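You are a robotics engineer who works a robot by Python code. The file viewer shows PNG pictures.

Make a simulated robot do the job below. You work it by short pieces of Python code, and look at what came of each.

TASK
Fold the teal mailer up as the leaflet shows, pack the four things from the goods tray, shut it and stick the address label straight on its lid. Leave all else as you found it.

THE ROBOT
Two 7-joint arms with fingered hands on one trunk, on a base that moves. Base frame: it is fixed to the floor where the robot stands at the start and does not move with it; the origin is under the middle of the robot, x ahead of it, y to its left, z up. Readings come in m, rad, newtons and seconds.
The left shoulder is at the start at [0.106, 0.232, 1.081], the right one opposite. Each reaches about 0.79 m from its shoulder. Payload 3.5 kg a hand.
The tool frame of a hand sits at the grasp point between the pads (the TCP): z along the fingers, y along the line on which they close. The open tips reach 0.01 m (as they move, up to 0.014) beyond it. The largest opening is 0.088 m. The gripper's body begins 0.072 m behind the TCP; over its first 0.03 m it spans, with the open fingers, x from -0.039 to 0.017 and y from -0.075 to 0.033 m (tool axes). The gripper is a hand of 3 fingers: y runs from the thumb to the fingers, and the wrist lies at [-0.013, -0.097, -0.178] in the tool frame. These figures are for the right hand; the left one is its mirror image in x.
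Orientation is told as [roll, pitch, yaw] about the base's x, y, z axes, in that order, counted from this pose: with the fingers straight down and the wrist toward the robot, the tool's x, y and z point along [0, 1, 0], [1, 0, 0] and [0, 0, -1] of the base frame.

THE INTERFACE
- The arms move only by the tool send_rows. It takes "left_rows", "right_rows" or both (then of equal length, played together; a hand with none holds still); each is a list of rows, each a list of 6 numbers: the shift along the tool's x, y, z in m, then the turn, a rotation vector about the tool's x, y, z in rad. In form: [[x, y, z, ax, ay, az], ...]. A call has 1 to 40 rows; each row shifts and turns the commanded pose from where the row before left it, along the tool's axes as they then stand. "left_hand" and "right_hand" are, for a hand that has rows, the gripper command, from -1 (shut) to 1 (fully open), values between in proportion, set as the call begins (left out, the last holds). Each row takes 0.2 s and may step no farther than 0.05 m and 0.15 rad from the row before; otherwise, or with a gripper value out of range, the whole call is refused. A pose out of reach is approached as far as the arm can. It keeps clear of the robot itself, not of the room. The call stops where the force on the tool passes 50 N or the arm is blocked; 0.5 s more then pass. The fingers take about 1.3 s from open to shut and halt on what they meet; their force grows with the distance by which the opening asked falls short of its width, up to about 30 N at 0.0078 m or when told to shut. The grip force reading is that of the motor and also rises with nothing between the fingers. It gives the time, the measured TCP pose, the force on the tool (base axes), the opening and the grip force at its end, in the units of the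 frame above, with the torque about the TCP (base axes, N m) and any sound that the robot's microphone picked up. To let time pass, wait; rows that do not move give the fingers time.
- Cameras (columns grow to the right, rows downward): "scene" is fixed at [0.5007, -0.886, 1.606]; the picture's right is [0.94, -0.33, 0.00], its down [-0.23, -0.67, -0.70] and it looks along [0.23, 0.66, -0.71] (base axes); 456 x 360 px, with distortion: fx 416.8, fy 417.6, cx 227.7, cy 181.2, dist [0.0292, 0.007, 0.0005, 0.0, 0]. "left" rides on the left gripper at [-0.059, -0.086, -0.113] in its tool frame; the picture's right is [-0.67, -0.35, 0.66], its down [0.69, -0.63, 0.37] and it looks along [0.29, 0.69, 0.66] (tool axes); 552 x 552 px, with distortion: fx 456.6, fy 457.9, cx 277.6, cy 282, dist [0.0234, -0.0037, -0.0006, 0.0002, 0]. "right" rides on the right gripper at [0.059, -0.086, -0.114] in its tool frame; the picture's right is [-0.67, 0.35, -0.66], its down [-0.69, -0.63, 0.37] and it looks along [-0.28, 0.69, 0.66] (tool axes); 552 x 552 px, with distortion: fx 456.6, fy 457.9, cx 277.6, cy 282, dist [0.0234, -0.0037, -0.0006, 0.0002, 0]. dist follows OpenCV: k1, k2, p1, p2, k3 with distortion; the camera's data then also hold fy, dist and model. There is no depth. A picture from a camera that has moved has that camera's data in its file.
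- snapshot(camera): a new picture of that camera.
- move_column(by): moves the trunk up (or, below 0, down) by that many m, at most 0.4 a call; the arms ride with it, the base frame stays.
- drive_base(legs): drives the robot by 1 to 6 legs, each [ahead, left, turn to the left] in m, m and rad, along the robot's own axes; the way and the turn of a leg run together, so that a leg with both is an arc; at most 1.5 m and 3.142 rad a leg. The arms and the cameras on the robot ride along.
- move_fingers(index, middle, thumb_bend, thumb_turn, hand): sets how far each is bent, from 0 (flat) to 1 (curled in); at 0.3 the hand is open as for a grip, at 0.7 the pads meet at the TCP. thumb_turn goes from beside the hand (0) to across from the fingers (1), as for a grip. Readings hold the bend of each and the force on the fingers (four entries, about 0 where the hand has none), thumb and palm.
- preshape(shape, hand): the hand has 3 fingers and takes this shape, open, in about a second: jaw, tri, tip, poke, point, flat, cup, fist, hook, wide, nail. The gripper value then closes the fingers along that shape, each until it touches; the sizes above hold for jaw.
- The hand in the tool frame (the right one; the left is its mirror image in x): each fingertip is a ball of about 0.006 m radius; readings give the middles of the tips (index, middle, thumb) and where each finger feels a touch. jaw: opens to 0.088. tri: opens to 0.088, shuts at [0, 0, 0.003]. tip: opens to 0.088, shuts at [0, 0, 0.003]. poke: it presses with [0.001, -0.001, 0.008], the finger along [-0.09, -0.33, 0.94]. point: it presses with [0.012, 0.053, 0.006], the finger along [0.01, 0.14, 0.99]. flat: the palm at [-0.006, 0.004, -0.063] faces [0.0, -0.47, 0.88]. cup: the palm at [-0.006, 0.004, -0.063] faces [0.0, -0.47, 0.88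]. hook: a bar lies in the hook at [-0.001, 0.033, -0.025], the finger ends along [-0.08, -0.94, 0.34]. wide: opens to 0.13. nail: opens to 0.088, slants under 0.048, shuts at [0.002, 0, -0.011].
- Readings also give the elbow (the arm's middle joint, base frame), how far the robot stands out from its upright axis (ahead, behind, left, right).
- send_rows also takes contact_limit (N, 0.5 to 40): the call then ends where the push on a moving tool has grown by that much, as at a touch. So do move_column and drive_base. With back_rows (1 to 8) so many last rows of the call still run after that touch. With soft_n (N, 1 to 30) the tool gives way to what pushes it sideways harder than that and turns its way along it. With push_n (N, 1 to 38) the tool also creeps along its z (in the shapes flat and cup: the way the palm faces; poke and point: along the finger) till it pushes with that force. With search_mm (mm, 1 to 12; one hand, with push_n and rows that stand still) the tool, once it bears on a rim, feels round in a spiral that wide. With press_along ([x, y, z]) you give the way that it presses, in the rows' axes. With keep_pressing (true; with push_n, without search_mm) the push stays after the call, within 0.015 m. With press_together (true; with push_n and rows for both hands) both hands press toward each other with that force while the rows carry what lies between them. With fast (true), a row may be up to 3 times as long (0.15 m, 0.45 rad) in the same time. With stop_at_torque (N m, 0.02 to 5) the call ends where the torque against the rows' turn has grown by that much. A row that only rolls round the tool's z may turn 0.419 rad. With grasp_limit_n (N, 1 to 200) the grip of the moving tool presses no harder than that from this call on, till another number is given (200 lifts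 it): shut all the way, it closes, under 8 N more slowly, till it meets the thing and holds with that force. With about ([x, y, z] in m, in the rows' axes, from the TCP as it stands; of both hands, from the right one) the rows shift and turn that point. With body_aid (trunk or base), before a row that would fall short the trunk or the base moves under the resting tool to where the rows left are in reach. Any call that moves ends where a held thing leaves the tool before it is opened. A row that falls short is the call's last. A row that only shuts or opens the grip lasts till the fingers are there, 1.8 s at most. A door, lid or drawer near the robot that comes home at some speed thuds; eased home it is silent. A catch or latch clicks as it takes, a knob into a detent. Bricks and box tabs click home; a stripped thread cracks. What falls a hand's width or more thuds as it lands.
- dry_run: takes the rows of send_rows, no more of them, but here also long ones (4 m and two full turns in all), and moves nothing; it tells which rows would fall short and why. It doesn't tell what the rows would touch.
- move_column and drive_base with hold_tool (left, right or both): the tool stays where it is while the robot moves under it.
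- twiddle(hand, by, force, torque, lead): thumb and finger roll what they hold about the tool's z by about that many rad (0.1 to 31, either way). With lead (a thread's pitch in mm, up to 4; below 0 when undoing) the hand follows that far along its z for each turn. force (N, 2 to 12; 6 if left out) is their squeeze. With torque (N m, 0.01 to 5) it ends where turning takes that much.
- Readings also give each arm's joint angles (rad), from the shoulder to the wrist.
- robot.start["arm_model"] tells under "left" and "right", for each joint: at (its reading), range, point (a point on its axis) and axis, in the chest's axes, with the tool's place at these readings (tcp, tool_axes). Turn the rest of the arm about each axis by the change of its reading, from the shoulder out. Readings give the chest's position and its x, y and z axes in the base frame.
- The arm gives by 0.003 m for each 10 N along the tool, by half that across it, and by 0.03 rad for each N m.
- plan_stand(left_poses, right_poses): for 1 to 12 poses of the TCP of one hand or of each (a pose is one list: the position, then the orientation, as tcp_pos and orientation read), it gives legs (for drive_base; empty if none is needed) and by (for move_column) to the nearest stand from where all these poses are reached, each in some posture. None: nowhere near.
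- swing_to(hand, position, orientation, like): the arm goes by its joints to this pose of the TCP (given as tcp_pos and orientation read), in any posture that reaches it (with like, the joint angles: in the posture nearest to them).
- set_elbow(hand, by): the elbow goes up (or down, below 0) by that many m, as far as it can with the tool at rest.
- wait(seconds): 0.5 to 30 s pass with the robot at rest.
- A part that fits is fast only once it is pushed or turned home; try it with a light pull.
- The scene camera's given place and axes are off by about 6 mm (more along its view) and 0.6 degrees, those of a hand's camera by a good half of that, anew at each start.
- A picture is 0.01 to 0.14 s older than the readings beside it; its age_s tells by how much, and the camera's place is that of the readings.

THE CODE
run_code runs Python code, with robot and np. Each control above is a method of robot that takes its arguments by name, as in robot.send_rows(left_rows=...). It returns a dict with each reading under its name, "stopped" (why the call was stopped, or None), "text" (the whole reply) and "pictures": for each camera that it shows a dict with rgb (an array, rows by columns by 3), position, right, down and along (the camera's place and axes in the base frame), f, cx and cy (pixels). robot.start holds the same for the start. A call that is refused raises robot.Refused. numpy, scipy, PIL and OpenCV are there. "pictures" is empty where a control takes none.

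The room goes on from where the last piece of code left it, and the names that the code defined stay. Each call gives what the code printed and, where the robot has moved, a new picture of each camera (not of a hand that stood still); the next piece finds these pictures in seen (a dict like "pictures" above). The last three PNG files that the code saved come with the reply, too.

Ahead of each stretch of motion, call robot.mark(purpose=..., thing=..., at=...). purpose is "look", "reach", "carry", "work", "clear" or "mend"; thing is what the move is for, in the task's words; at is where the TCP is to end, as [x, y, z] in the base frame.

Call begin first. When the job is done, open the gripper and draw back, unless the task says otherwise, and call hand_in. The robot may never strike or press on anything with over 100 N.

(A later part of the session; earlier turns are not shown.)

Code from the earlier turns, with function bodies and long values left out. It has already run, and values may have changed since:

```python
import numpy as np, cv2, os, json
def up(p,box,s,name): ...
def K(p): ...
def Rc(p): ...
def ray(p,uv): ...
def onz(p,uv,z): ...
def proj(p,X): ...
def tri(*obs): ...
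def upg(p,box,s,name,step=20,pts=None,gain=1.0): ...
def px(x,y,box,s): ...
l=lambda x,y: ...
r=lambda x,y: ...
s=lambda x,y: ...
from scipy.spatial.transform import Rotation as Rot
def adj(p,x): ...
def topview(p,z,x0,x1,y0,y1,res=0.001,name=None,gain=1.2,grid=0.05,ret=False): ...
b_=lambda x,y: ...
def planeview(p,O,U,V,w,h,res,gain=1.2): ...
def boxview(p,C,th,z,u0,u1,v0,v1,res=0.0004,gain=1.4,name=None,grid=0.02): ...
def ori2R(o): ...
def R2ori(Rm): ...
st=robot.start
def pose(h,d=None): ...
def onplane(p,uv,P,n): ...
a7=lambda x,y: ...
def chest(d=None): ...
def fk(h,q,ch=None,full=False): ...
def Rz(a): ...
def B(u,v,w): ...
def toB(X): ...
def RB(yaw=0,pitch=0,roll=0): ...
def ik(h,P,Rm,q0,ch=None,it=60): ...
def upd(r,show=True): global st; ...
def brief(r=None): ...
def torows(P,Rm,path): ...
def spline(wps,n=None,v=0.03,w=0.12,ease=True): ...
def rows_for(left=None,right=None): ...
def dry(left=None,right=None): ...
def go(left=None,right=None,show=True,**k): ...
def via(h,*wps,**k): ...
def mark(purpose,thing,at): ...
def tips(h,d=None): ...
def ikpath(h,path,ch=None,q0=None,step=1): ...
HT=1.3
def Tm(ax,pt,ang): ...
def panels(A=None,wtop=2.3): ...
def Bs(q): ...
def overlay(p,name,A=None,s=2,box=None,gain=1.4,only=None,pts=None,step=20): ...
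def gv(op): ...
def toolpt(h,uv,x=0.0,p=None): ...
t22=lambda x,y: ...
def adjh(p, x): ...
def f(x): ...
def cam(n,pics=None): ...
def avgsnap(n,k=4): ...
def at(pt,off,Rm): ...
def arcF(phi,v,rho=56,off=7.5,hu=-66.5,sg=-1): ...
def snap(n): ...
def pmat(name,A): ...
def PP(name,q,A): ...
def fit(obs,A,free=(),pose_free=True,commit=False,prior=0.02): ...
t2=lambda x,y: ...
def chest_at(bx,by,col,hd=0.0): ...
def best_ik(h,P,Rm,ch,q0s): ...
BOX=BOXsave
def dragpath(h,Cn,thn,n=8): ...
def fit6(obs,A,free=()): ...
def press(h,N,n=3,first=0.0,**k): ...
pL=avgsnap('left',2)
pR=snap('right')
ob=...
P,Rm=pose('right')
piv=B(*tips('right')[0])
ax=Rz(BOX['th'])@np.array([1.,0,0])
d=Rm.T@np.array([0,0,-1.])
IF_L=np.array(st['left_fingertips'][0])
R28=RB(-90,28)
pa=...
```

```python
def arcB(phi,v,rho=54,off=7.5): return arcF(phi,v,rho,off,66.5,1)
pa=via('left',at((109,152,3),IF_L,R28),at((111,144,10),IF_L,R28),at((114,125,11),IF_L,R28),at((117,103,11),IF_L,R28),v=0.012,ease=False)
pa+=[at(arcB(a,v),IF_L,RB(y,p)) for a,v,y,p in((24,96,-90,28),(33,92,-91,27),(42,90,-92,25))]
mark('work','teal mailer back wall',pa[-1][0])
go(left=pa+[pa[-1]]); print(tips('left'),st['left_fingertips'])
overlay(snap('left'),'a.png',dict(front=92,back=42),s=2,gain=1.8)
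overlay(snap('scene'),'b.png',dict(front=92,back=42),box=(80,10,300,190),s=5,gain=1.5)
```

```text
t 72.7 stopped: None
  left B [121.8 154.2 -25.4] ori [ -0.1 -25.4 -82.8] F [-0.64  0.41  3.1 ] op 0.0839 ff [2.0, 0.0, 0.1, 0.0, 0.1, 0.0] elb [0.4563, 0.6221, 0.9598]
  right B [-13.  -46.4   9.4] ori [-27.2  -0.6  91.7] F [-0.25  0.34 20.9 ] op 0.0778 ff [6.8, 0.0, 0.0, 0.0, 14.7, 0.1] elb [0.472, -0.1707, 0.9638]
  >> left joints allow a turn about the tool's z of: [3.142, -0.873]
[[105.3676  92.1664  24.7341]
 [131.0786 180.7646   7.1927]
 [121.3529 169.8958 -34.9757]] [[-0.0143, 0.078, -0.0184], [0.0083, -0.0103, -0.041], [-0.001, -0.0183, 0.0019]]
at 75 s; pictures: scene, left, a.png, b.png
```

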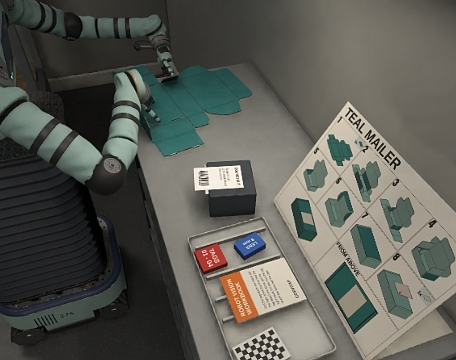

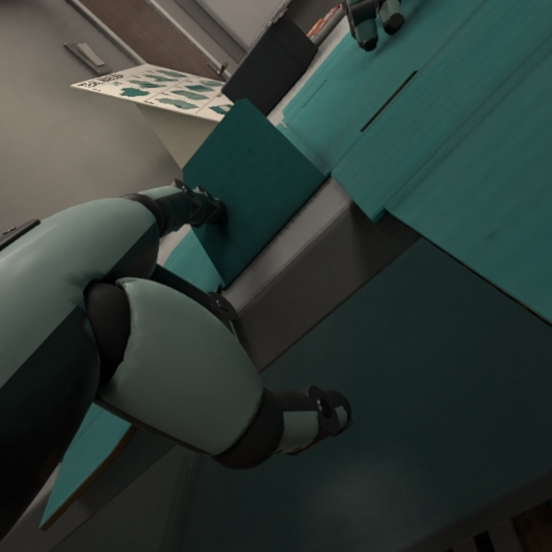

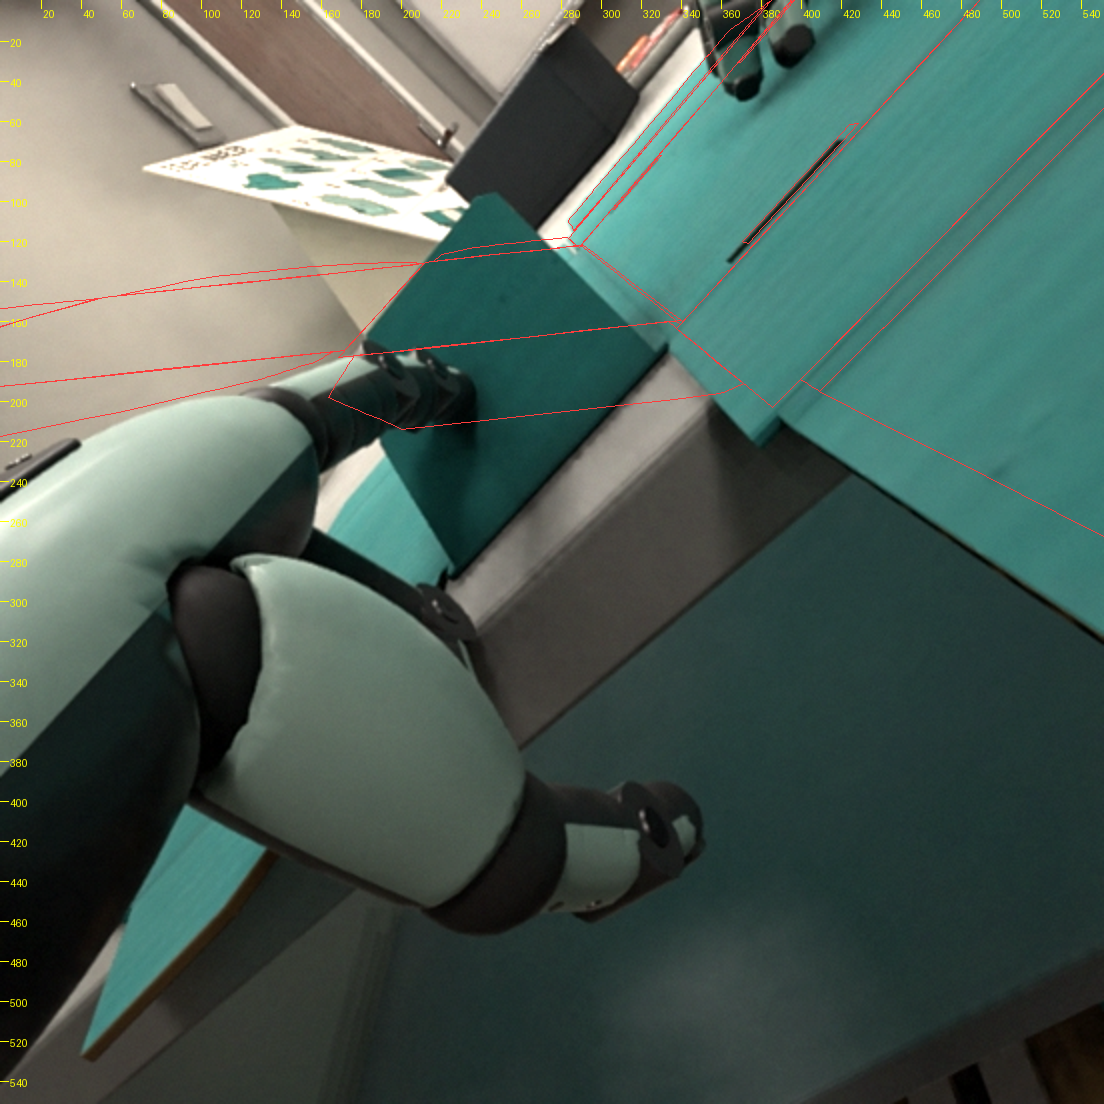

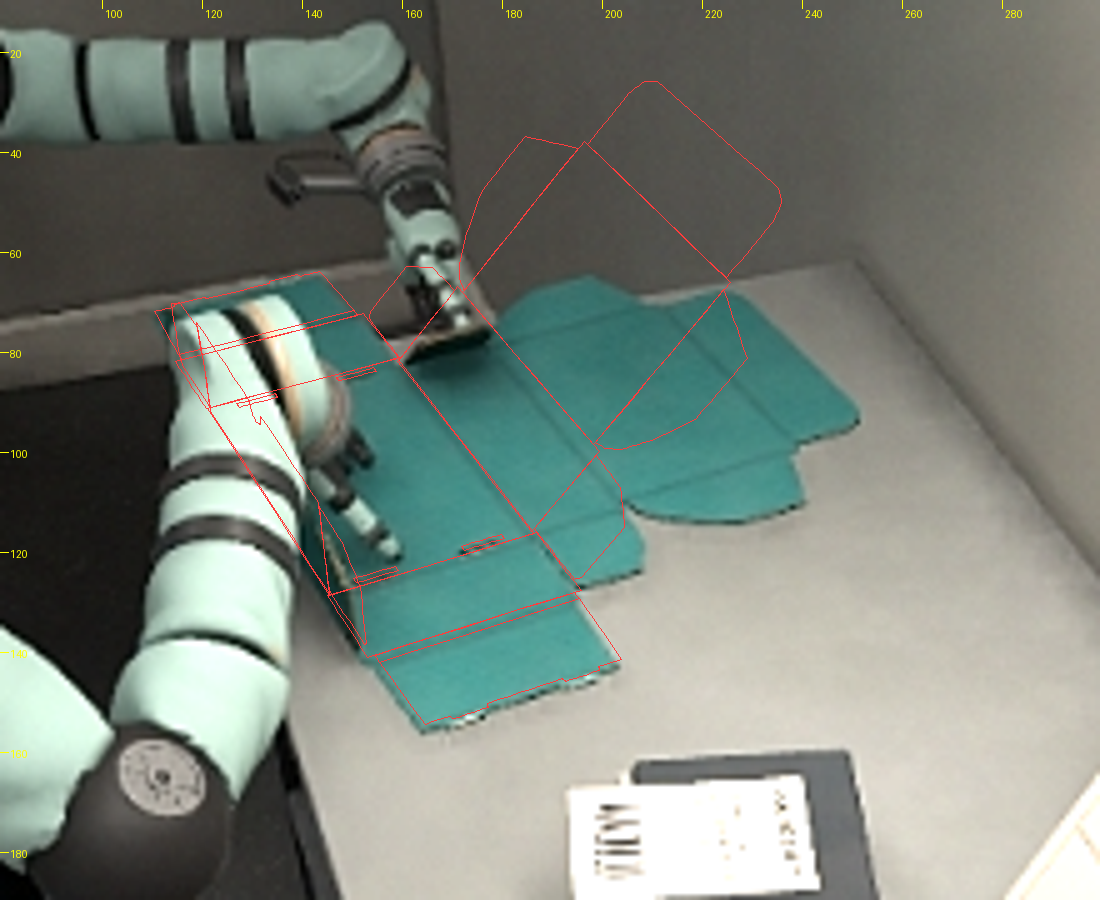

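```python
pL=snap('left')
A=fit([(pL,'base',(48,106.2),t2(728,262)),(pL,'base',(21.5,106.2),t2(841,141)),(pL,'base',(68.3,110),t2(667,345)),(pL,'sL',(67.5,177),t2(762,444)),(pL,'dL',(233,157),t2(82,1050)),(pL,'eBL',(69,167,0),t2(497,193)),(pL,'eBL',(113,171,0),t2(366,342))],dict(front=92,eBL=120),['eBL','back','sL','dL'])
def pol(r,a,v): return (66.5+r*np.cos(np.radians(a)),v,HT+r*np.sin(np.radians(a)))
p1=via('left',at((108,125,33),IF_L,RB(-90,25)),at((135,178,22),IF_L,RB(-82,27)),at((185,182,0),IF_L,RB(-72,28)),at((192,172,-12),IF_L,RB(-70,28)),at((196,136,-11),IF_L,RB(-70,28)),v=0.022,w=0.08)
p2=spline([p1[-1],at((196,133,10),IF_L,RB(-70,28)),at((194,124,32),IF_L,RB(-71,29)),at((190,88,42),IF_L,RB(-75,30))],v=0.012,ease=False)
p3=[at(pol(r,a,v),IF_L,RB(y,p)) for r,a,v,y,p in((126,25,86,-79,29),(118,33,85,-83,28),(108,41,85,-87,26),(97,49,85,-90,23),(85,56,85,-92,20),(73,62,85,-94,16),(62,67,85,-95,12),(55,72,85,-96,9))]
q=ikpath('left',p1,step=3); q=ikpath('left',p2,q0=q,step=3); q=ikpath('left',p3,q0=q,step=2)
dry(left=p1+p2+p3)
```

```text
shift [ 1.46 -0.01 -0.64] {'eBL': np.float64(137.2), 'back': np.float64(-2.0), 'sL': np.float64(-2.4), 'dL': np.float64(5.4)} res [ 1.4 -3.9 -0.9 -2.5 -5.  -1.9 -1.   1.1 -0.7  1.2 -0.9  0.1  0.8 -0.2]
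0 [ 0.73  0.75 -0.42  1.18  2.37 -1.48 -0.98] 0.0 0.0 [0.45 0.63 0.96]
3 [ 0.67  0.82 -0.36  1.17  2.42 -1.48 -1.01] 0.0 0.0 [0.43 0.65 0.96]
6 [ 0.66  0.79 -0.3   1.02  2.39 -1.4  -1.1 ] 0.0 0.0 [0.43 0.64 0.96]
9 [ 0.7   0.69 -0.3   0.91  2.3  -1.25 -1.16] 0.0 0.0 [0.45 0.62 0.95]
11 [ 0.72  0.67 -0.33  0.95  2.25 -1.18 -1.14] 0.0 0.0 [0.45 0.61 0.94]
0 [ 0.71  0.69 -0.34  1.    2.24 -1.17 -1.1 ] 0.0 0.0 [0.45 0.62 0.95]
3 [ 0.72  0.72 -0.35  1.09  2.24 -1.17 -1.01] 0.0 0.0 [0.45 0.62 0.95]
6 [ 0.79  0.67 -0.38  1.06  2.25 -1.2  -1.02] 0.0 0.0 [0.47 0.61 0.96]
0 [ 0.82  0.69 -0.4   1.05  2.29 -1.28 -0.99] 0.0 0.0 [0.47 0.61 0.97]
2 [ 0.84  0.75 -0.44  1.13  2.35 -1.42 -0.91] 0.0 0.0 [0.48 0.62 0.98]
4 [ 0.84  0.82 -0.49  1.28  2.33 -1.47 -0.81] 0.0 0.0 [0.47 0.64 0.99]
6 [ 0.85  0.88 -0.56  1.39  2.26 -1.49 -0.71] 0.0 0.0 [0.47 0.65 1.  ]
7 [ 0.87  0.89 -0.59  1.43  2.23 -1.5  -0.67] 0.0 0.0 [0.47 0.65 1.01]
every row is in reach
left fingertips at the last pose, as now bent (base frame): [[0.726, 0.337, 0.893], [0.736, 0.43, 0.899], [0.727, 0.431, 0.856]]
at 77 s; pictures: scene, left
```

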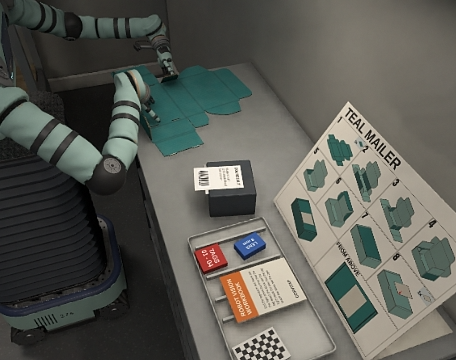

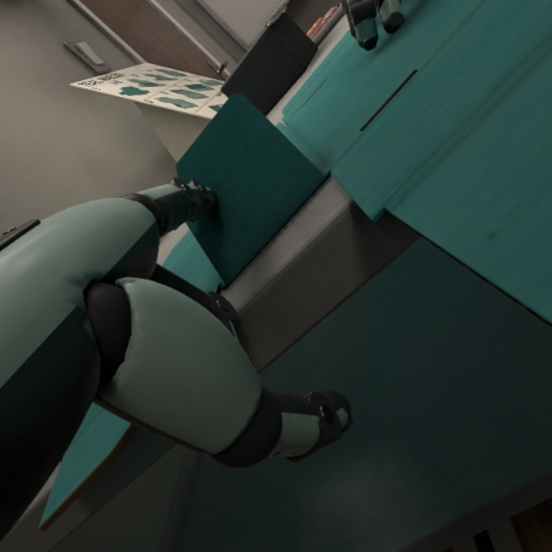

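```python
mark('mend','teal mailer lid',p1[-1][0])
go(left=p1); print(tips('left'))
pa=snap('left')
p2=spline([pose('left'),at((196,133,10),IF_L,RB(-70,28)),at((194,126,34),IF_L,RB(-71,29))],v=0.012,ease=False)
mark('work','teal mailer back wall',p2[-1][0])
go(left=p2); print(tips('left'))
overlay(pa,'a.png',dict(front=92,eBL=94),s=2,gain=1.8)
overlay(snap('left'),'b.png',dict(front=92,back=12,eBL=94),s=2,gain=1.8)
overlay(snap('scene'),'c.png',dict(front=92,back=12,eBL=94),box=(80,10,300,190),s=5,gain=1.5)
```

```text
t 79.8 stopped: None
  left B [185.9 195.7 -67.3] ori [  0.4 -27.9 -61.4] F [ 0.78 -0.83  0.8 ] op 0.0885 ff [0.1, 0.0, 0.1, 0.0, 0.0, 0.1] elb [0.4507, 0.6129, 0.946]
  right B [-12.8 -46.3   9.5] ori [-27.   -0.7  91.8] F [-0.11 -0.69 21.6 ] op 0.0778 ff [7.6, 0.0, 0.0, 0.1, 13.6, 0.0] elb [0.474, -0.1722, 0.9593]
  >> left joints allow a turn about the tool's z of: [0.524, -0.524]
[[197.2711 133.5383  -9.8988]
 [184.0228 225.0731 -35.8363]
 [179.8906 209.7806 -77.5492]]
t 81.3 stopped: None
  left B [181.8 191.  -24.4] ori [ -0.2 -28.8 -61.2] F [-0.18  0.13 -2.1 ] op 0.0899 ff [2.0, 0.1, 0.0, 0.0, 0.1, 0.0] elb [0.4466, 0.628, 0.9571]
  right B [-12.8 -46.3   9.4] ori [-27.   -0.7  91.8] F [-0.17 -1.69 22.  ] op 0.0778 ff [8.0, 0.0, 0.0, 0.0, 13.7, 0.0] elb [0.474, -0.1722, 0.9593]
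  >> left joints allow a turn about the tool's z of: [0.873, -0.524]
[[195.2741 129.8734  36.39  ]
 [180.1062 220.9399   6.5272]
 [175.783  204.8955 -34.8828]]
at 84 s; pictures: scene, left, a.png, b.png, c.png
```

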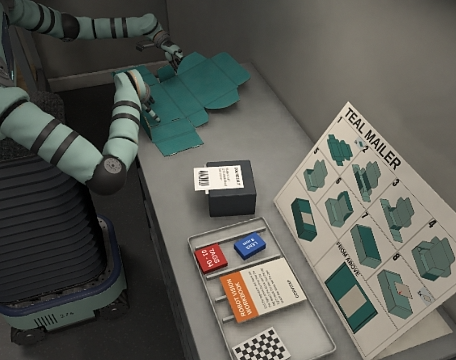

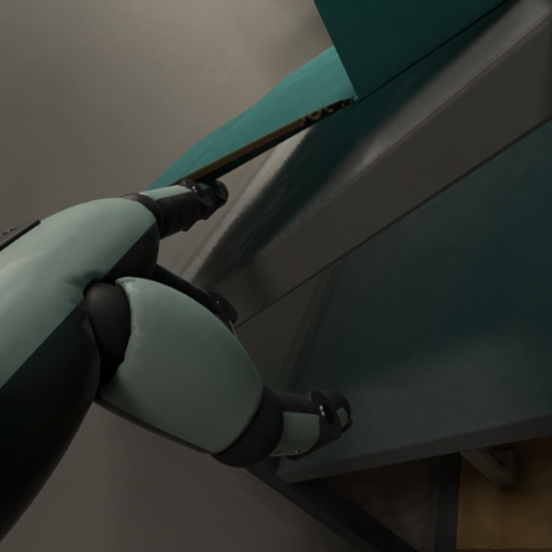

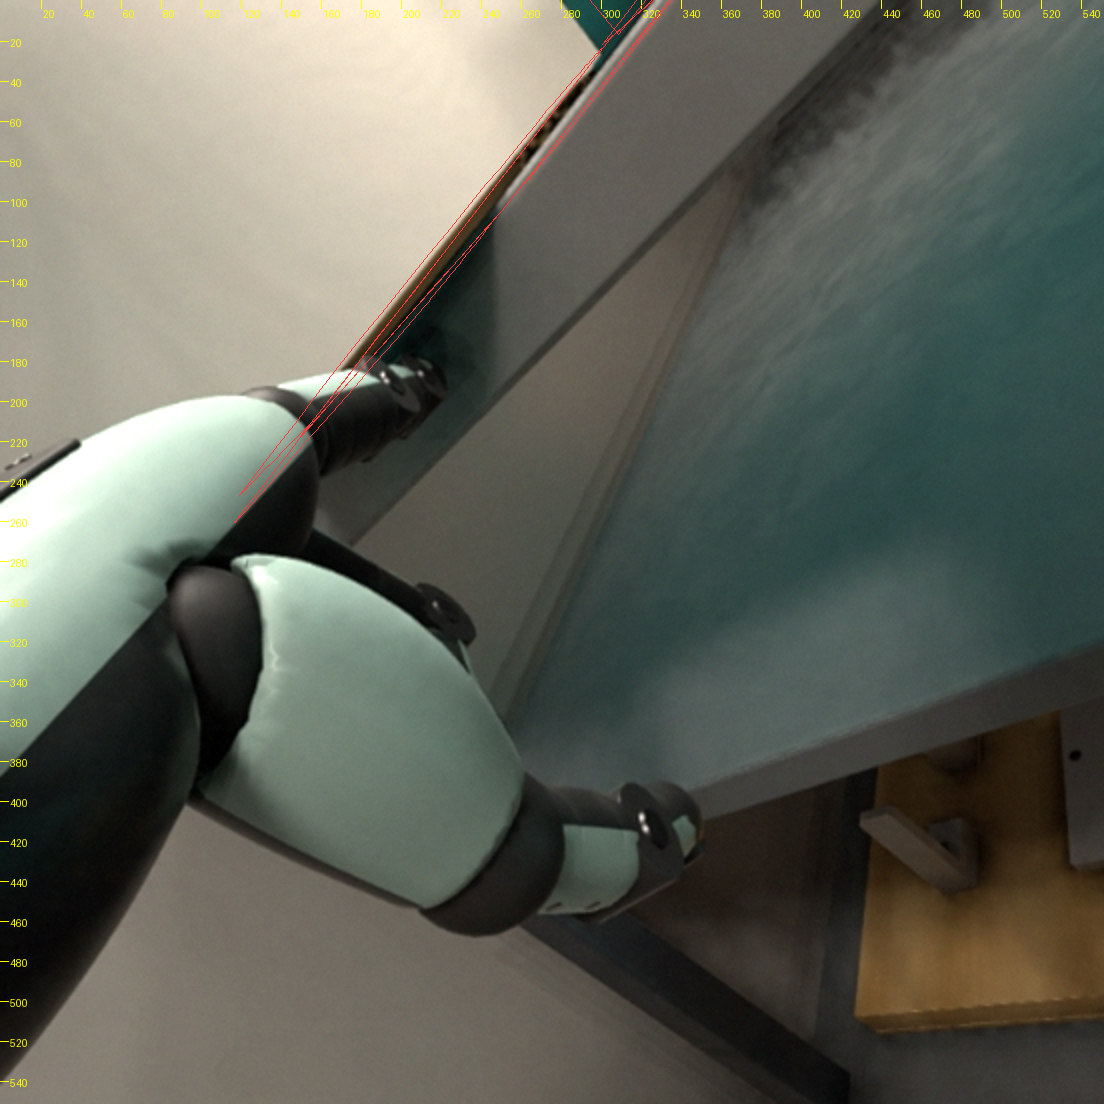

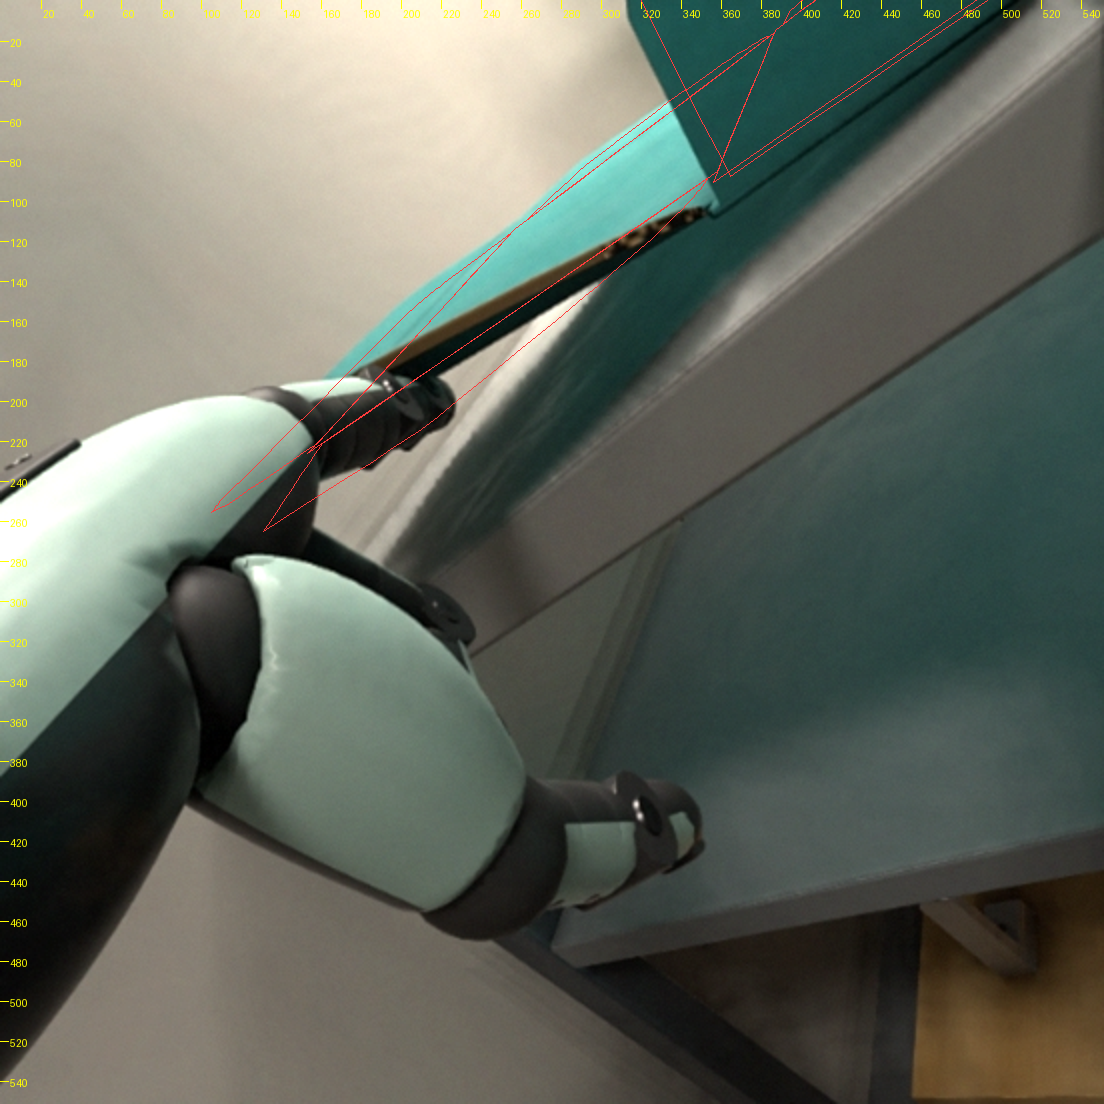

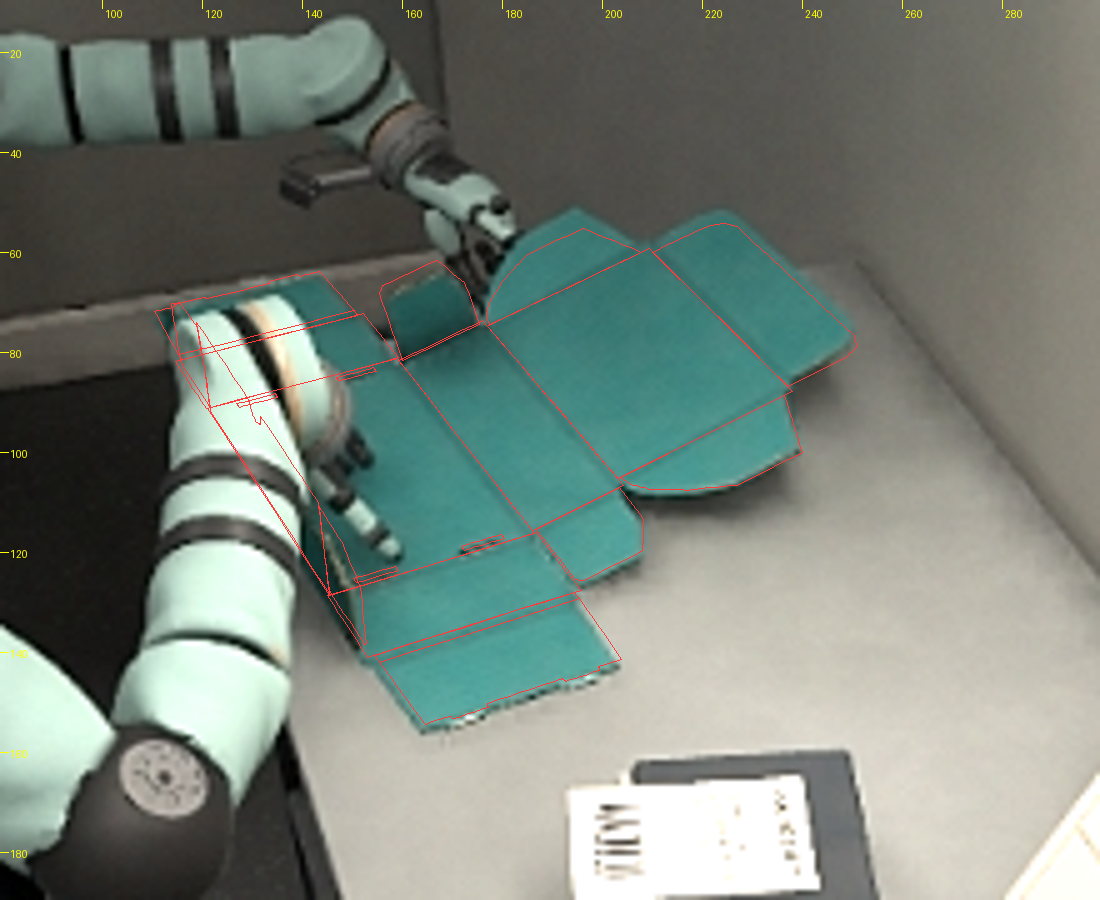

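```python
pa=spline([pose('left'),at((194,127,29),IF_L,RB(-73,16)),at((192,108,19),IF_L,RB(-75,15)),at((190,90,15),IF_L,RB(-76,17)),at((188,86,28),IF_L,RB(-77,25)),at((185,85,47),IF_L,RB(-78,30))],v=0.012,w=0.08,ease=False)
print(len(pa))
mark('work','teal mailer back wall',pa[-1][0])
go(left=pa); print(tips('left'))
overlay(snap('left'),'b.png',dict(front=92,back=20,lid=8,eBL=94),s=2,gain=1.8)
overlay(snap('scene'),'c.png',dict(front=92,back=20,lid=8,eBL=94),box=(80,10,300,190),s=5,gain=1.5)
```

```text
10
t 87.0 stopped: None
  left B [182.8 142.8 -13.7] ori [ -0.3 -30.  -69. ] F [ 2.49  1.63 -2.  ] op 0.0905 ff [3.2, 0.0, 0.0, 0.0, 0.0, 0.0] elb [0.4739, 0.5995, 0.9598]
  right B [-12.8 -46.2   9.6] ori [-27.2  -0.6  91.8] F [-1.22 -0.01 22.4 ] op 0.0779 ff [7.1, 0.0, 0.1, 0.0, 15.0, 0.1] elb [0.4706, -0.1698, 0.9664]
  >> left joints allow a turn about the tool's z of: [0.698, -0.698]
[[181.6217  81.1196  48.8687]
 [185.0839 173.3631  16.6089]
 [178.7446 157.2071 -24.4971]]
at 88 s; pictures: scene, left, b.png, c.png
```

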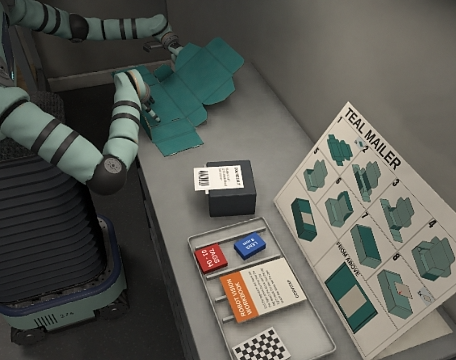

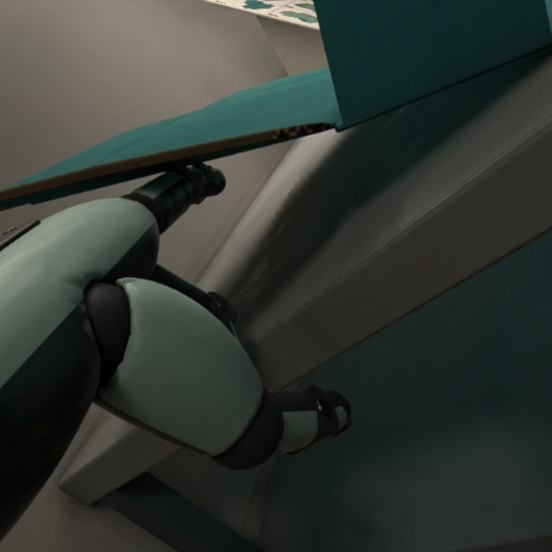

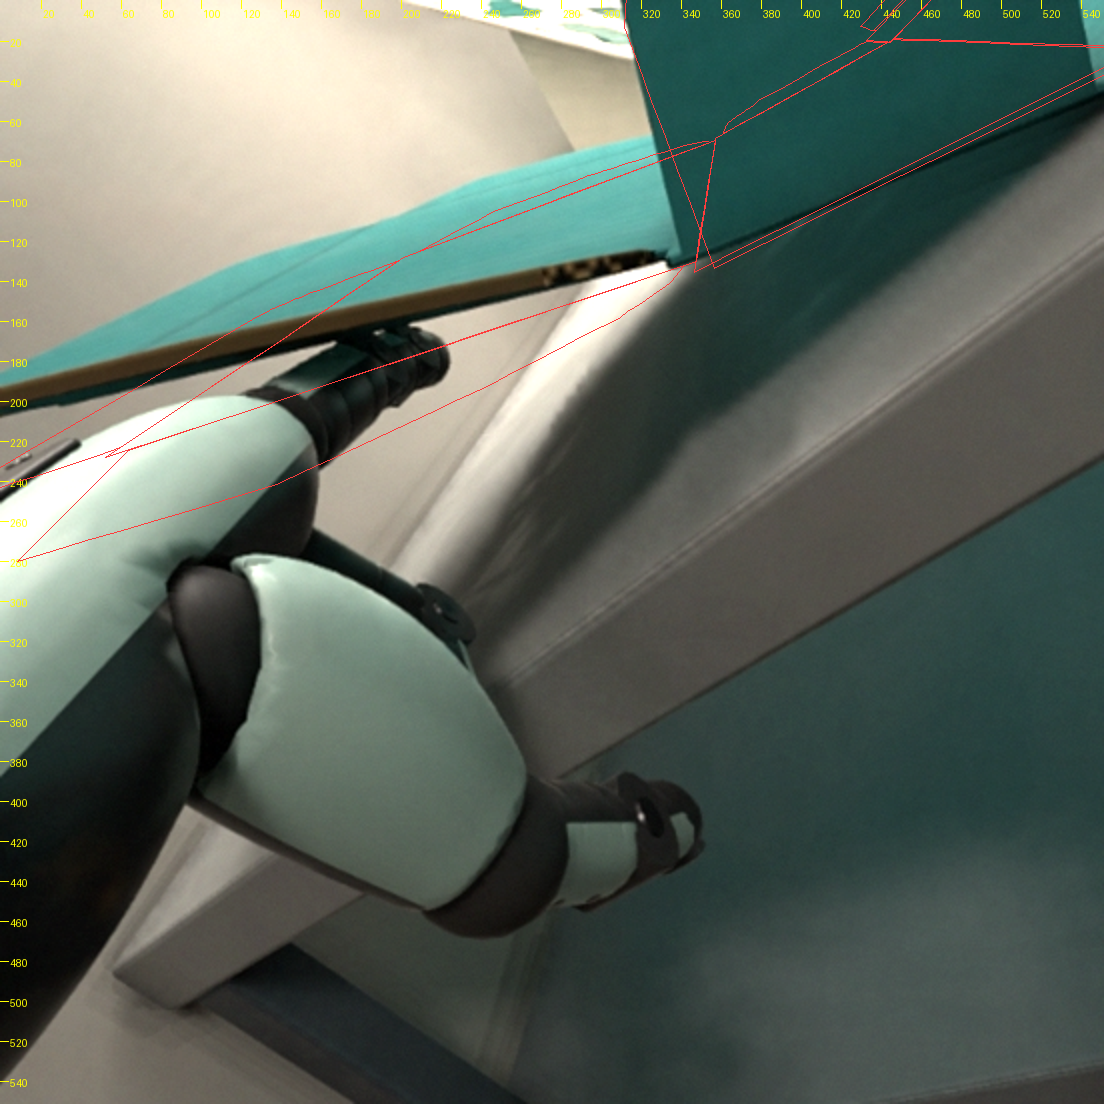

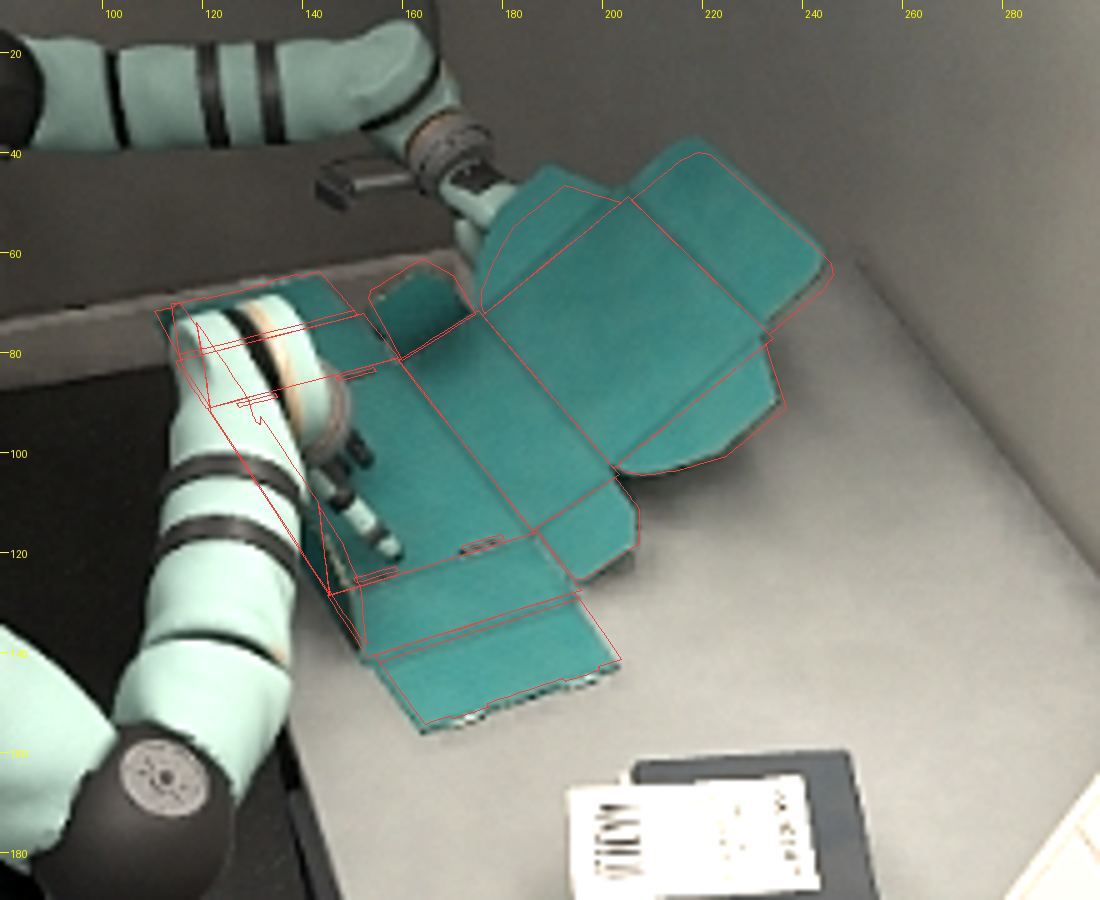

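```python
pa=[at(pol(r,a,v),IF_L,RB(y,p)) for r,a,v,y,p in((116,24,85,-81,30),(104,26,85,-85,30),(91,28,85,-88,29),(78,32,85,-91,28),(66,38,85,-93,26),(58,46,85,-94,22),(55,56,85,-95,17),(55,66,85,-96,12),(55,74,85,-97,8))]
mark('work','teal mailer back wall',pa[-1][0])
go(left=pa+[pa[-1]]); print(tips('left'))
AA=dict(front=92,back=80,lid=5,eBL=94)
overlay(snap('left'),'b.png',AA,s=2,gain=1.8)
overlay(snap('scene'),'c.png',AA,box=(80,0,300,190),s=5,gain=1.5)
```

```text
t 90.9 stopped: None
  left B [102.5 162.8  20.1] ori [  0.3  -7.6 -87.6] F [ 2.81  1.07 -2.7 ] op 0.086 ff [3.4, 0.0, 0.0, 0.0, 0.1, 0.0] elb [0.4697, 0.6502, 1.0092]
  right B [-14.  -47.4   9.4] ori [-27.   -0.7  92.2] F [-4.4   1.01 20.6 ] op 0.0778 ff [6.4, 0.1, 0.1, 0.1, 14.5, 0.0] elb [0.4743, -0.1737, 0.966]
  >> left joints allow a turn about the tool's z of: [3.491, -2.443]
[[ 81.8741  88.5439  50.8172]
 [112.4183 177.4232  59.4127]
 [103.6582 180.7089  15.7851]]
at 92 s; pictures: scene, left, b.png, c.png
```

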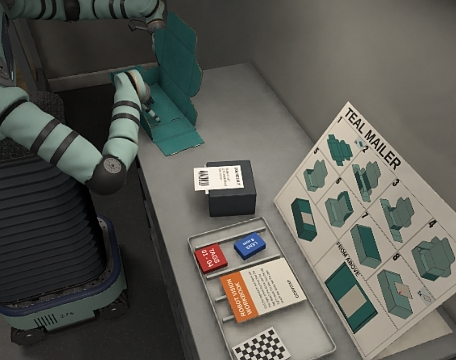

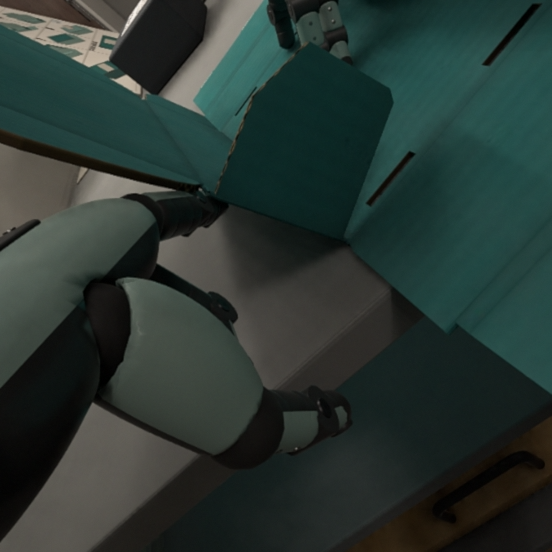

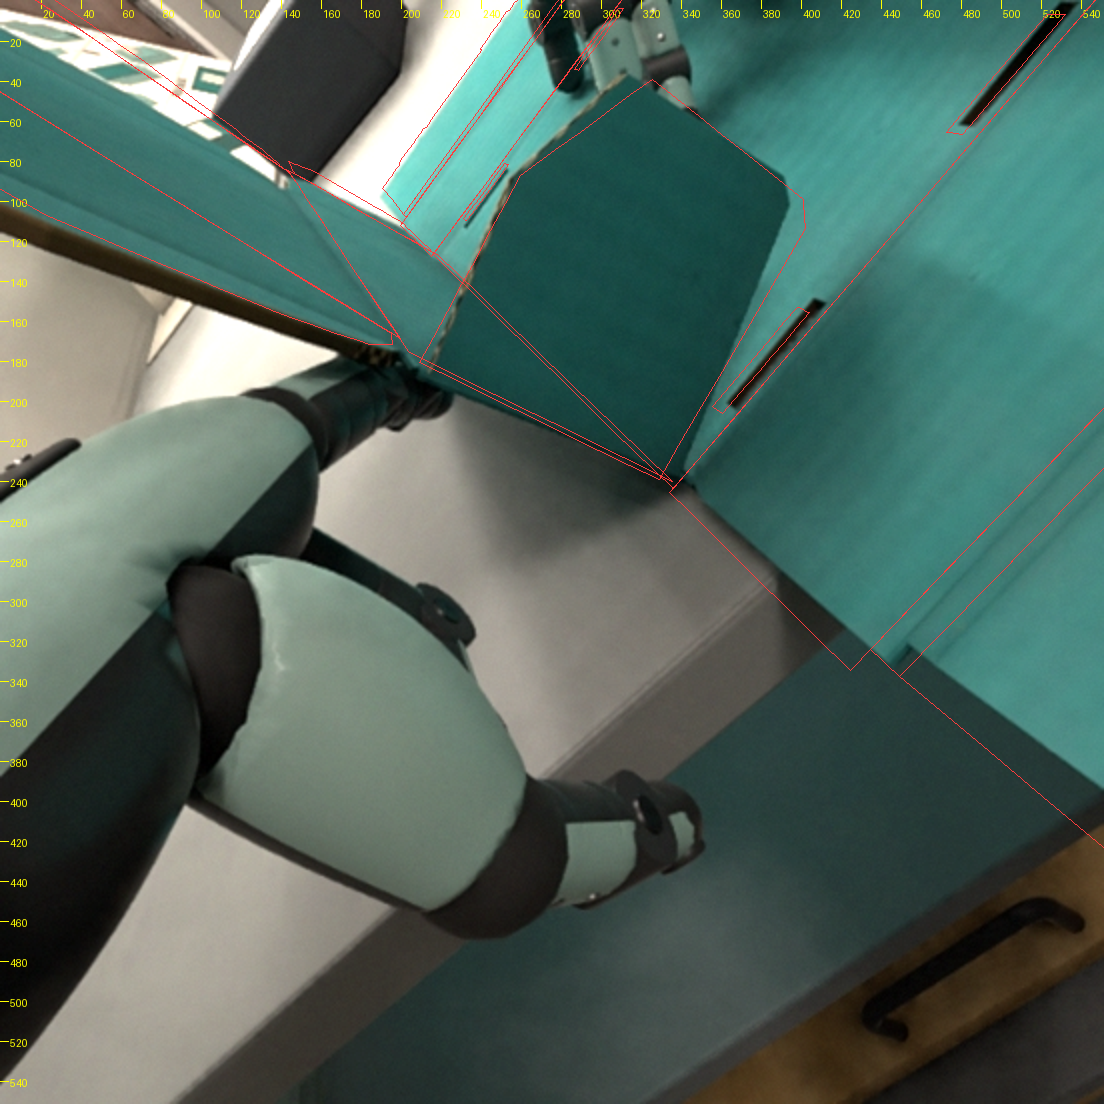

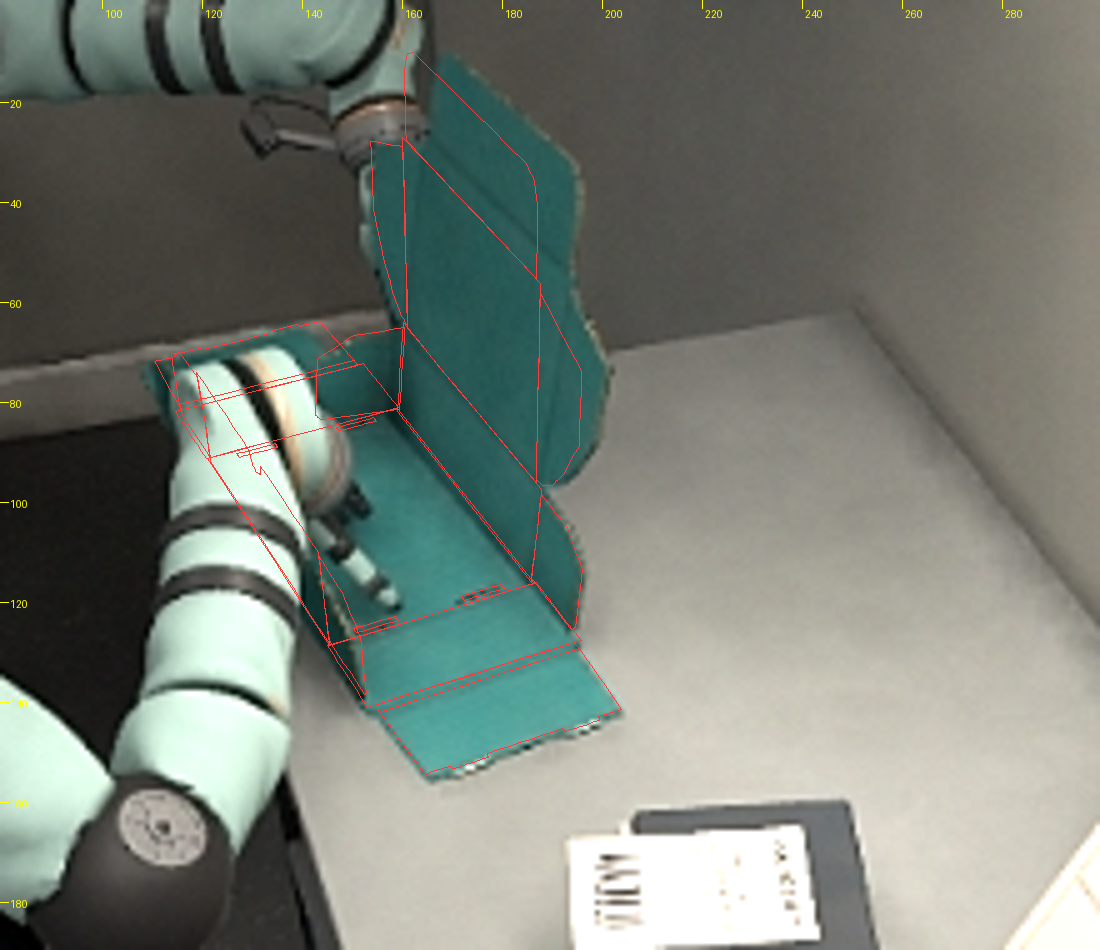

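```python
pL=snap('left')
A=fit([(pL,'base',(48,106.2),t2(731,404)),(pL,'base',(21.5,106.2),t2(819,301)),(pL,'base',(-21.5,106.2),t2(967,124)),(pL,'base',(48,-106.2),t2(466,226)),(pL,'base',(21.5,-106.2),t2(507,168)),(pL,'iR',(60.5,-246),t2(383,197)),(pL,'eBL',(69,167,0),t2(789,205)),(pL,'eBL',(113,171,0),t2(628,74)),(pL,'eBL',(128,110,0),t2(438,365))],dict(front=92,eBL=94,back=78),['eBL','back'],commit=True)
pa=[at(pol(55,a,85),IF_L,RB(-97,p)) for a,p in((79,5),(84,3),(88,2),(92,1),(95,0))]
mark('work','teal mailer back wall',pa[-1][0])
go(left=pa+[pa[-1]],contact_limit=4); print(tips('left'))
AA=dict(front=92,back=92,lid=0,eBL=94)
overlay(snap('left'),'b.png',AA,s=2,gain=1.8)
overlay(snap('scene'),'c.png',AA,box=(80,0,300,190),s=5,gain=1.5)
```

```text
shift [-1.23 -2.11  1.33] {'eBL': np.float64(102.8), 'back': np.float64(76.8)} res [ 1.3 -2.2 -0.5 -1.1 -0.6 -0.7  1.1 -0.4  1.   0.8 -0.2  0.4 -0.1  2.3  0.4  0.7 -0.4  1. ]
t 96.2 stopped: stopped in row 5 (left hand): the force on the tool changed by as much as was asked; the commanded pose now lies on the row's line, as far along as the tool got
  left B [ 88.2 160.8  33.7] ori [ -0.2  -2.5 -85.7] F [2.25 0.09 0.5 ] op 0.0833 ff [3.1, 0.0, 0.0, 0.1, 0.0, 0.0] elb [0.4679, 0.6653, 1.0223]
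  right B [-13.7 -45.5   9.3] ori [-27.1  -0.8  92.2] F [-4.02 -0.27 21.8 ] op 0.0778 ff [6.3, 0.1, 0.0, 0.0, 15.6, 0.0] elb [0.4709, -0.17, 0.9613]
  >> left joints allow a turn about the tool's z of: [3.665, -2.269] | stopped in row 5 (left hand): the force on the tool changed by as much as was asked; the commanded pose now lies on the row's line, as far along as the tool got
[[ 70.2582  85.8058  54.1465]
 [ 97.896  171.8917  74.1858]
 [ 89.1347 179.0172  31.0191]]
at 98 s; pictures: scene, left, b.png, c.png
```

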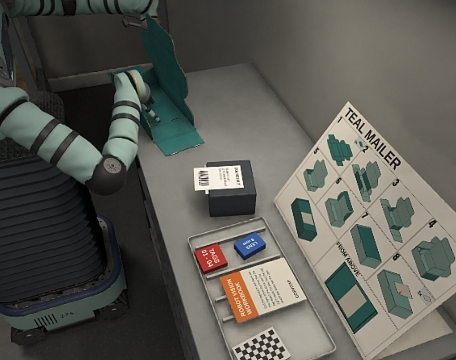

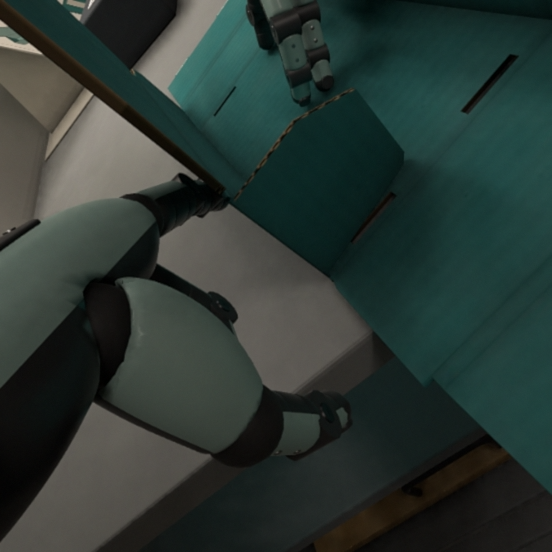

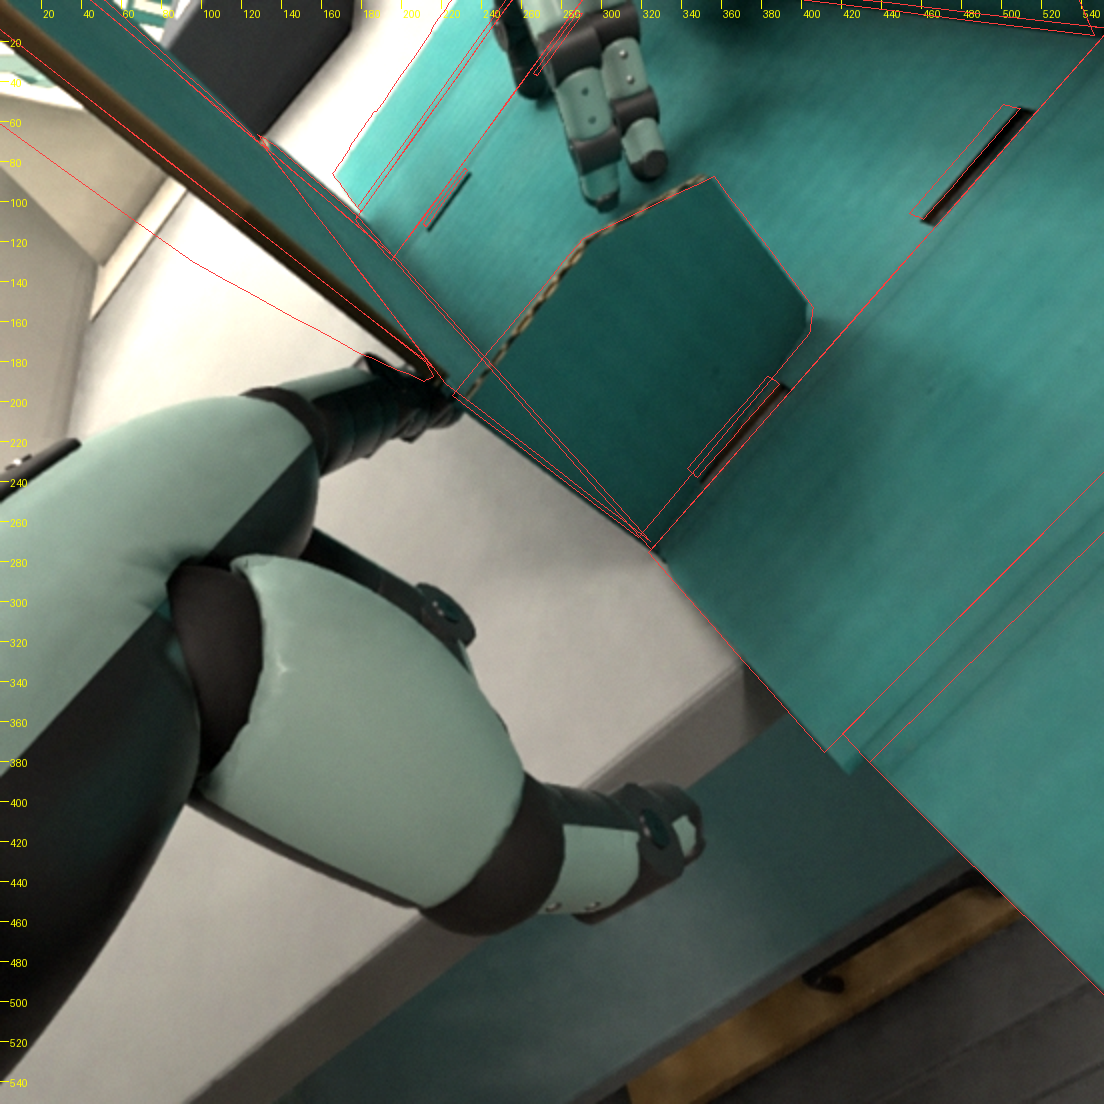

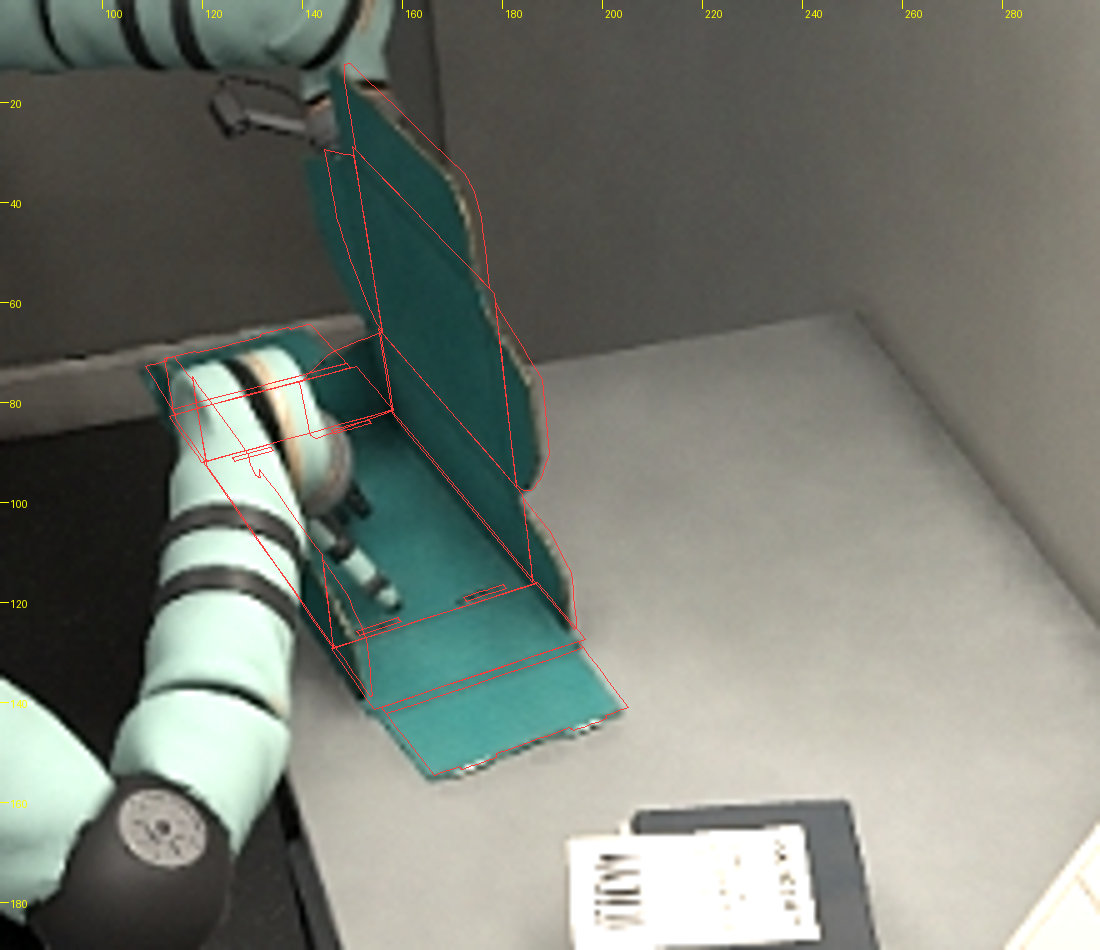

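```python
for i in range(3):
    upd(robot.wait(seconds=3),False); print(st['t'],st['left_force'],st['left_finger forces'],st['right_force'],np.round(tips('left')[0],1))
```

```text
102.6 [3.7, 1.9, -0.4] [3.1, 0.0, 0.0, 0.0, 0.0, 0.0] [-3.8, 0.4, 22.1] [69.4 85.5 54.8]
105.7 [2.4, 0.6, 0.1] [2.5, 0.1, 0.0, 0.1, 0.0, 0.0] [-3.3, -0.1, 21.8] [70.2 86.5 54.2]
108.8 [3.5, 0.3, -0.7] [3.0, 0.0, 0.1, 0.0, 0.0, 0.0] [-3.9, 0.0, 22.3] [69.5 85.3 54.4]
at 109 s; pictures: scene
```

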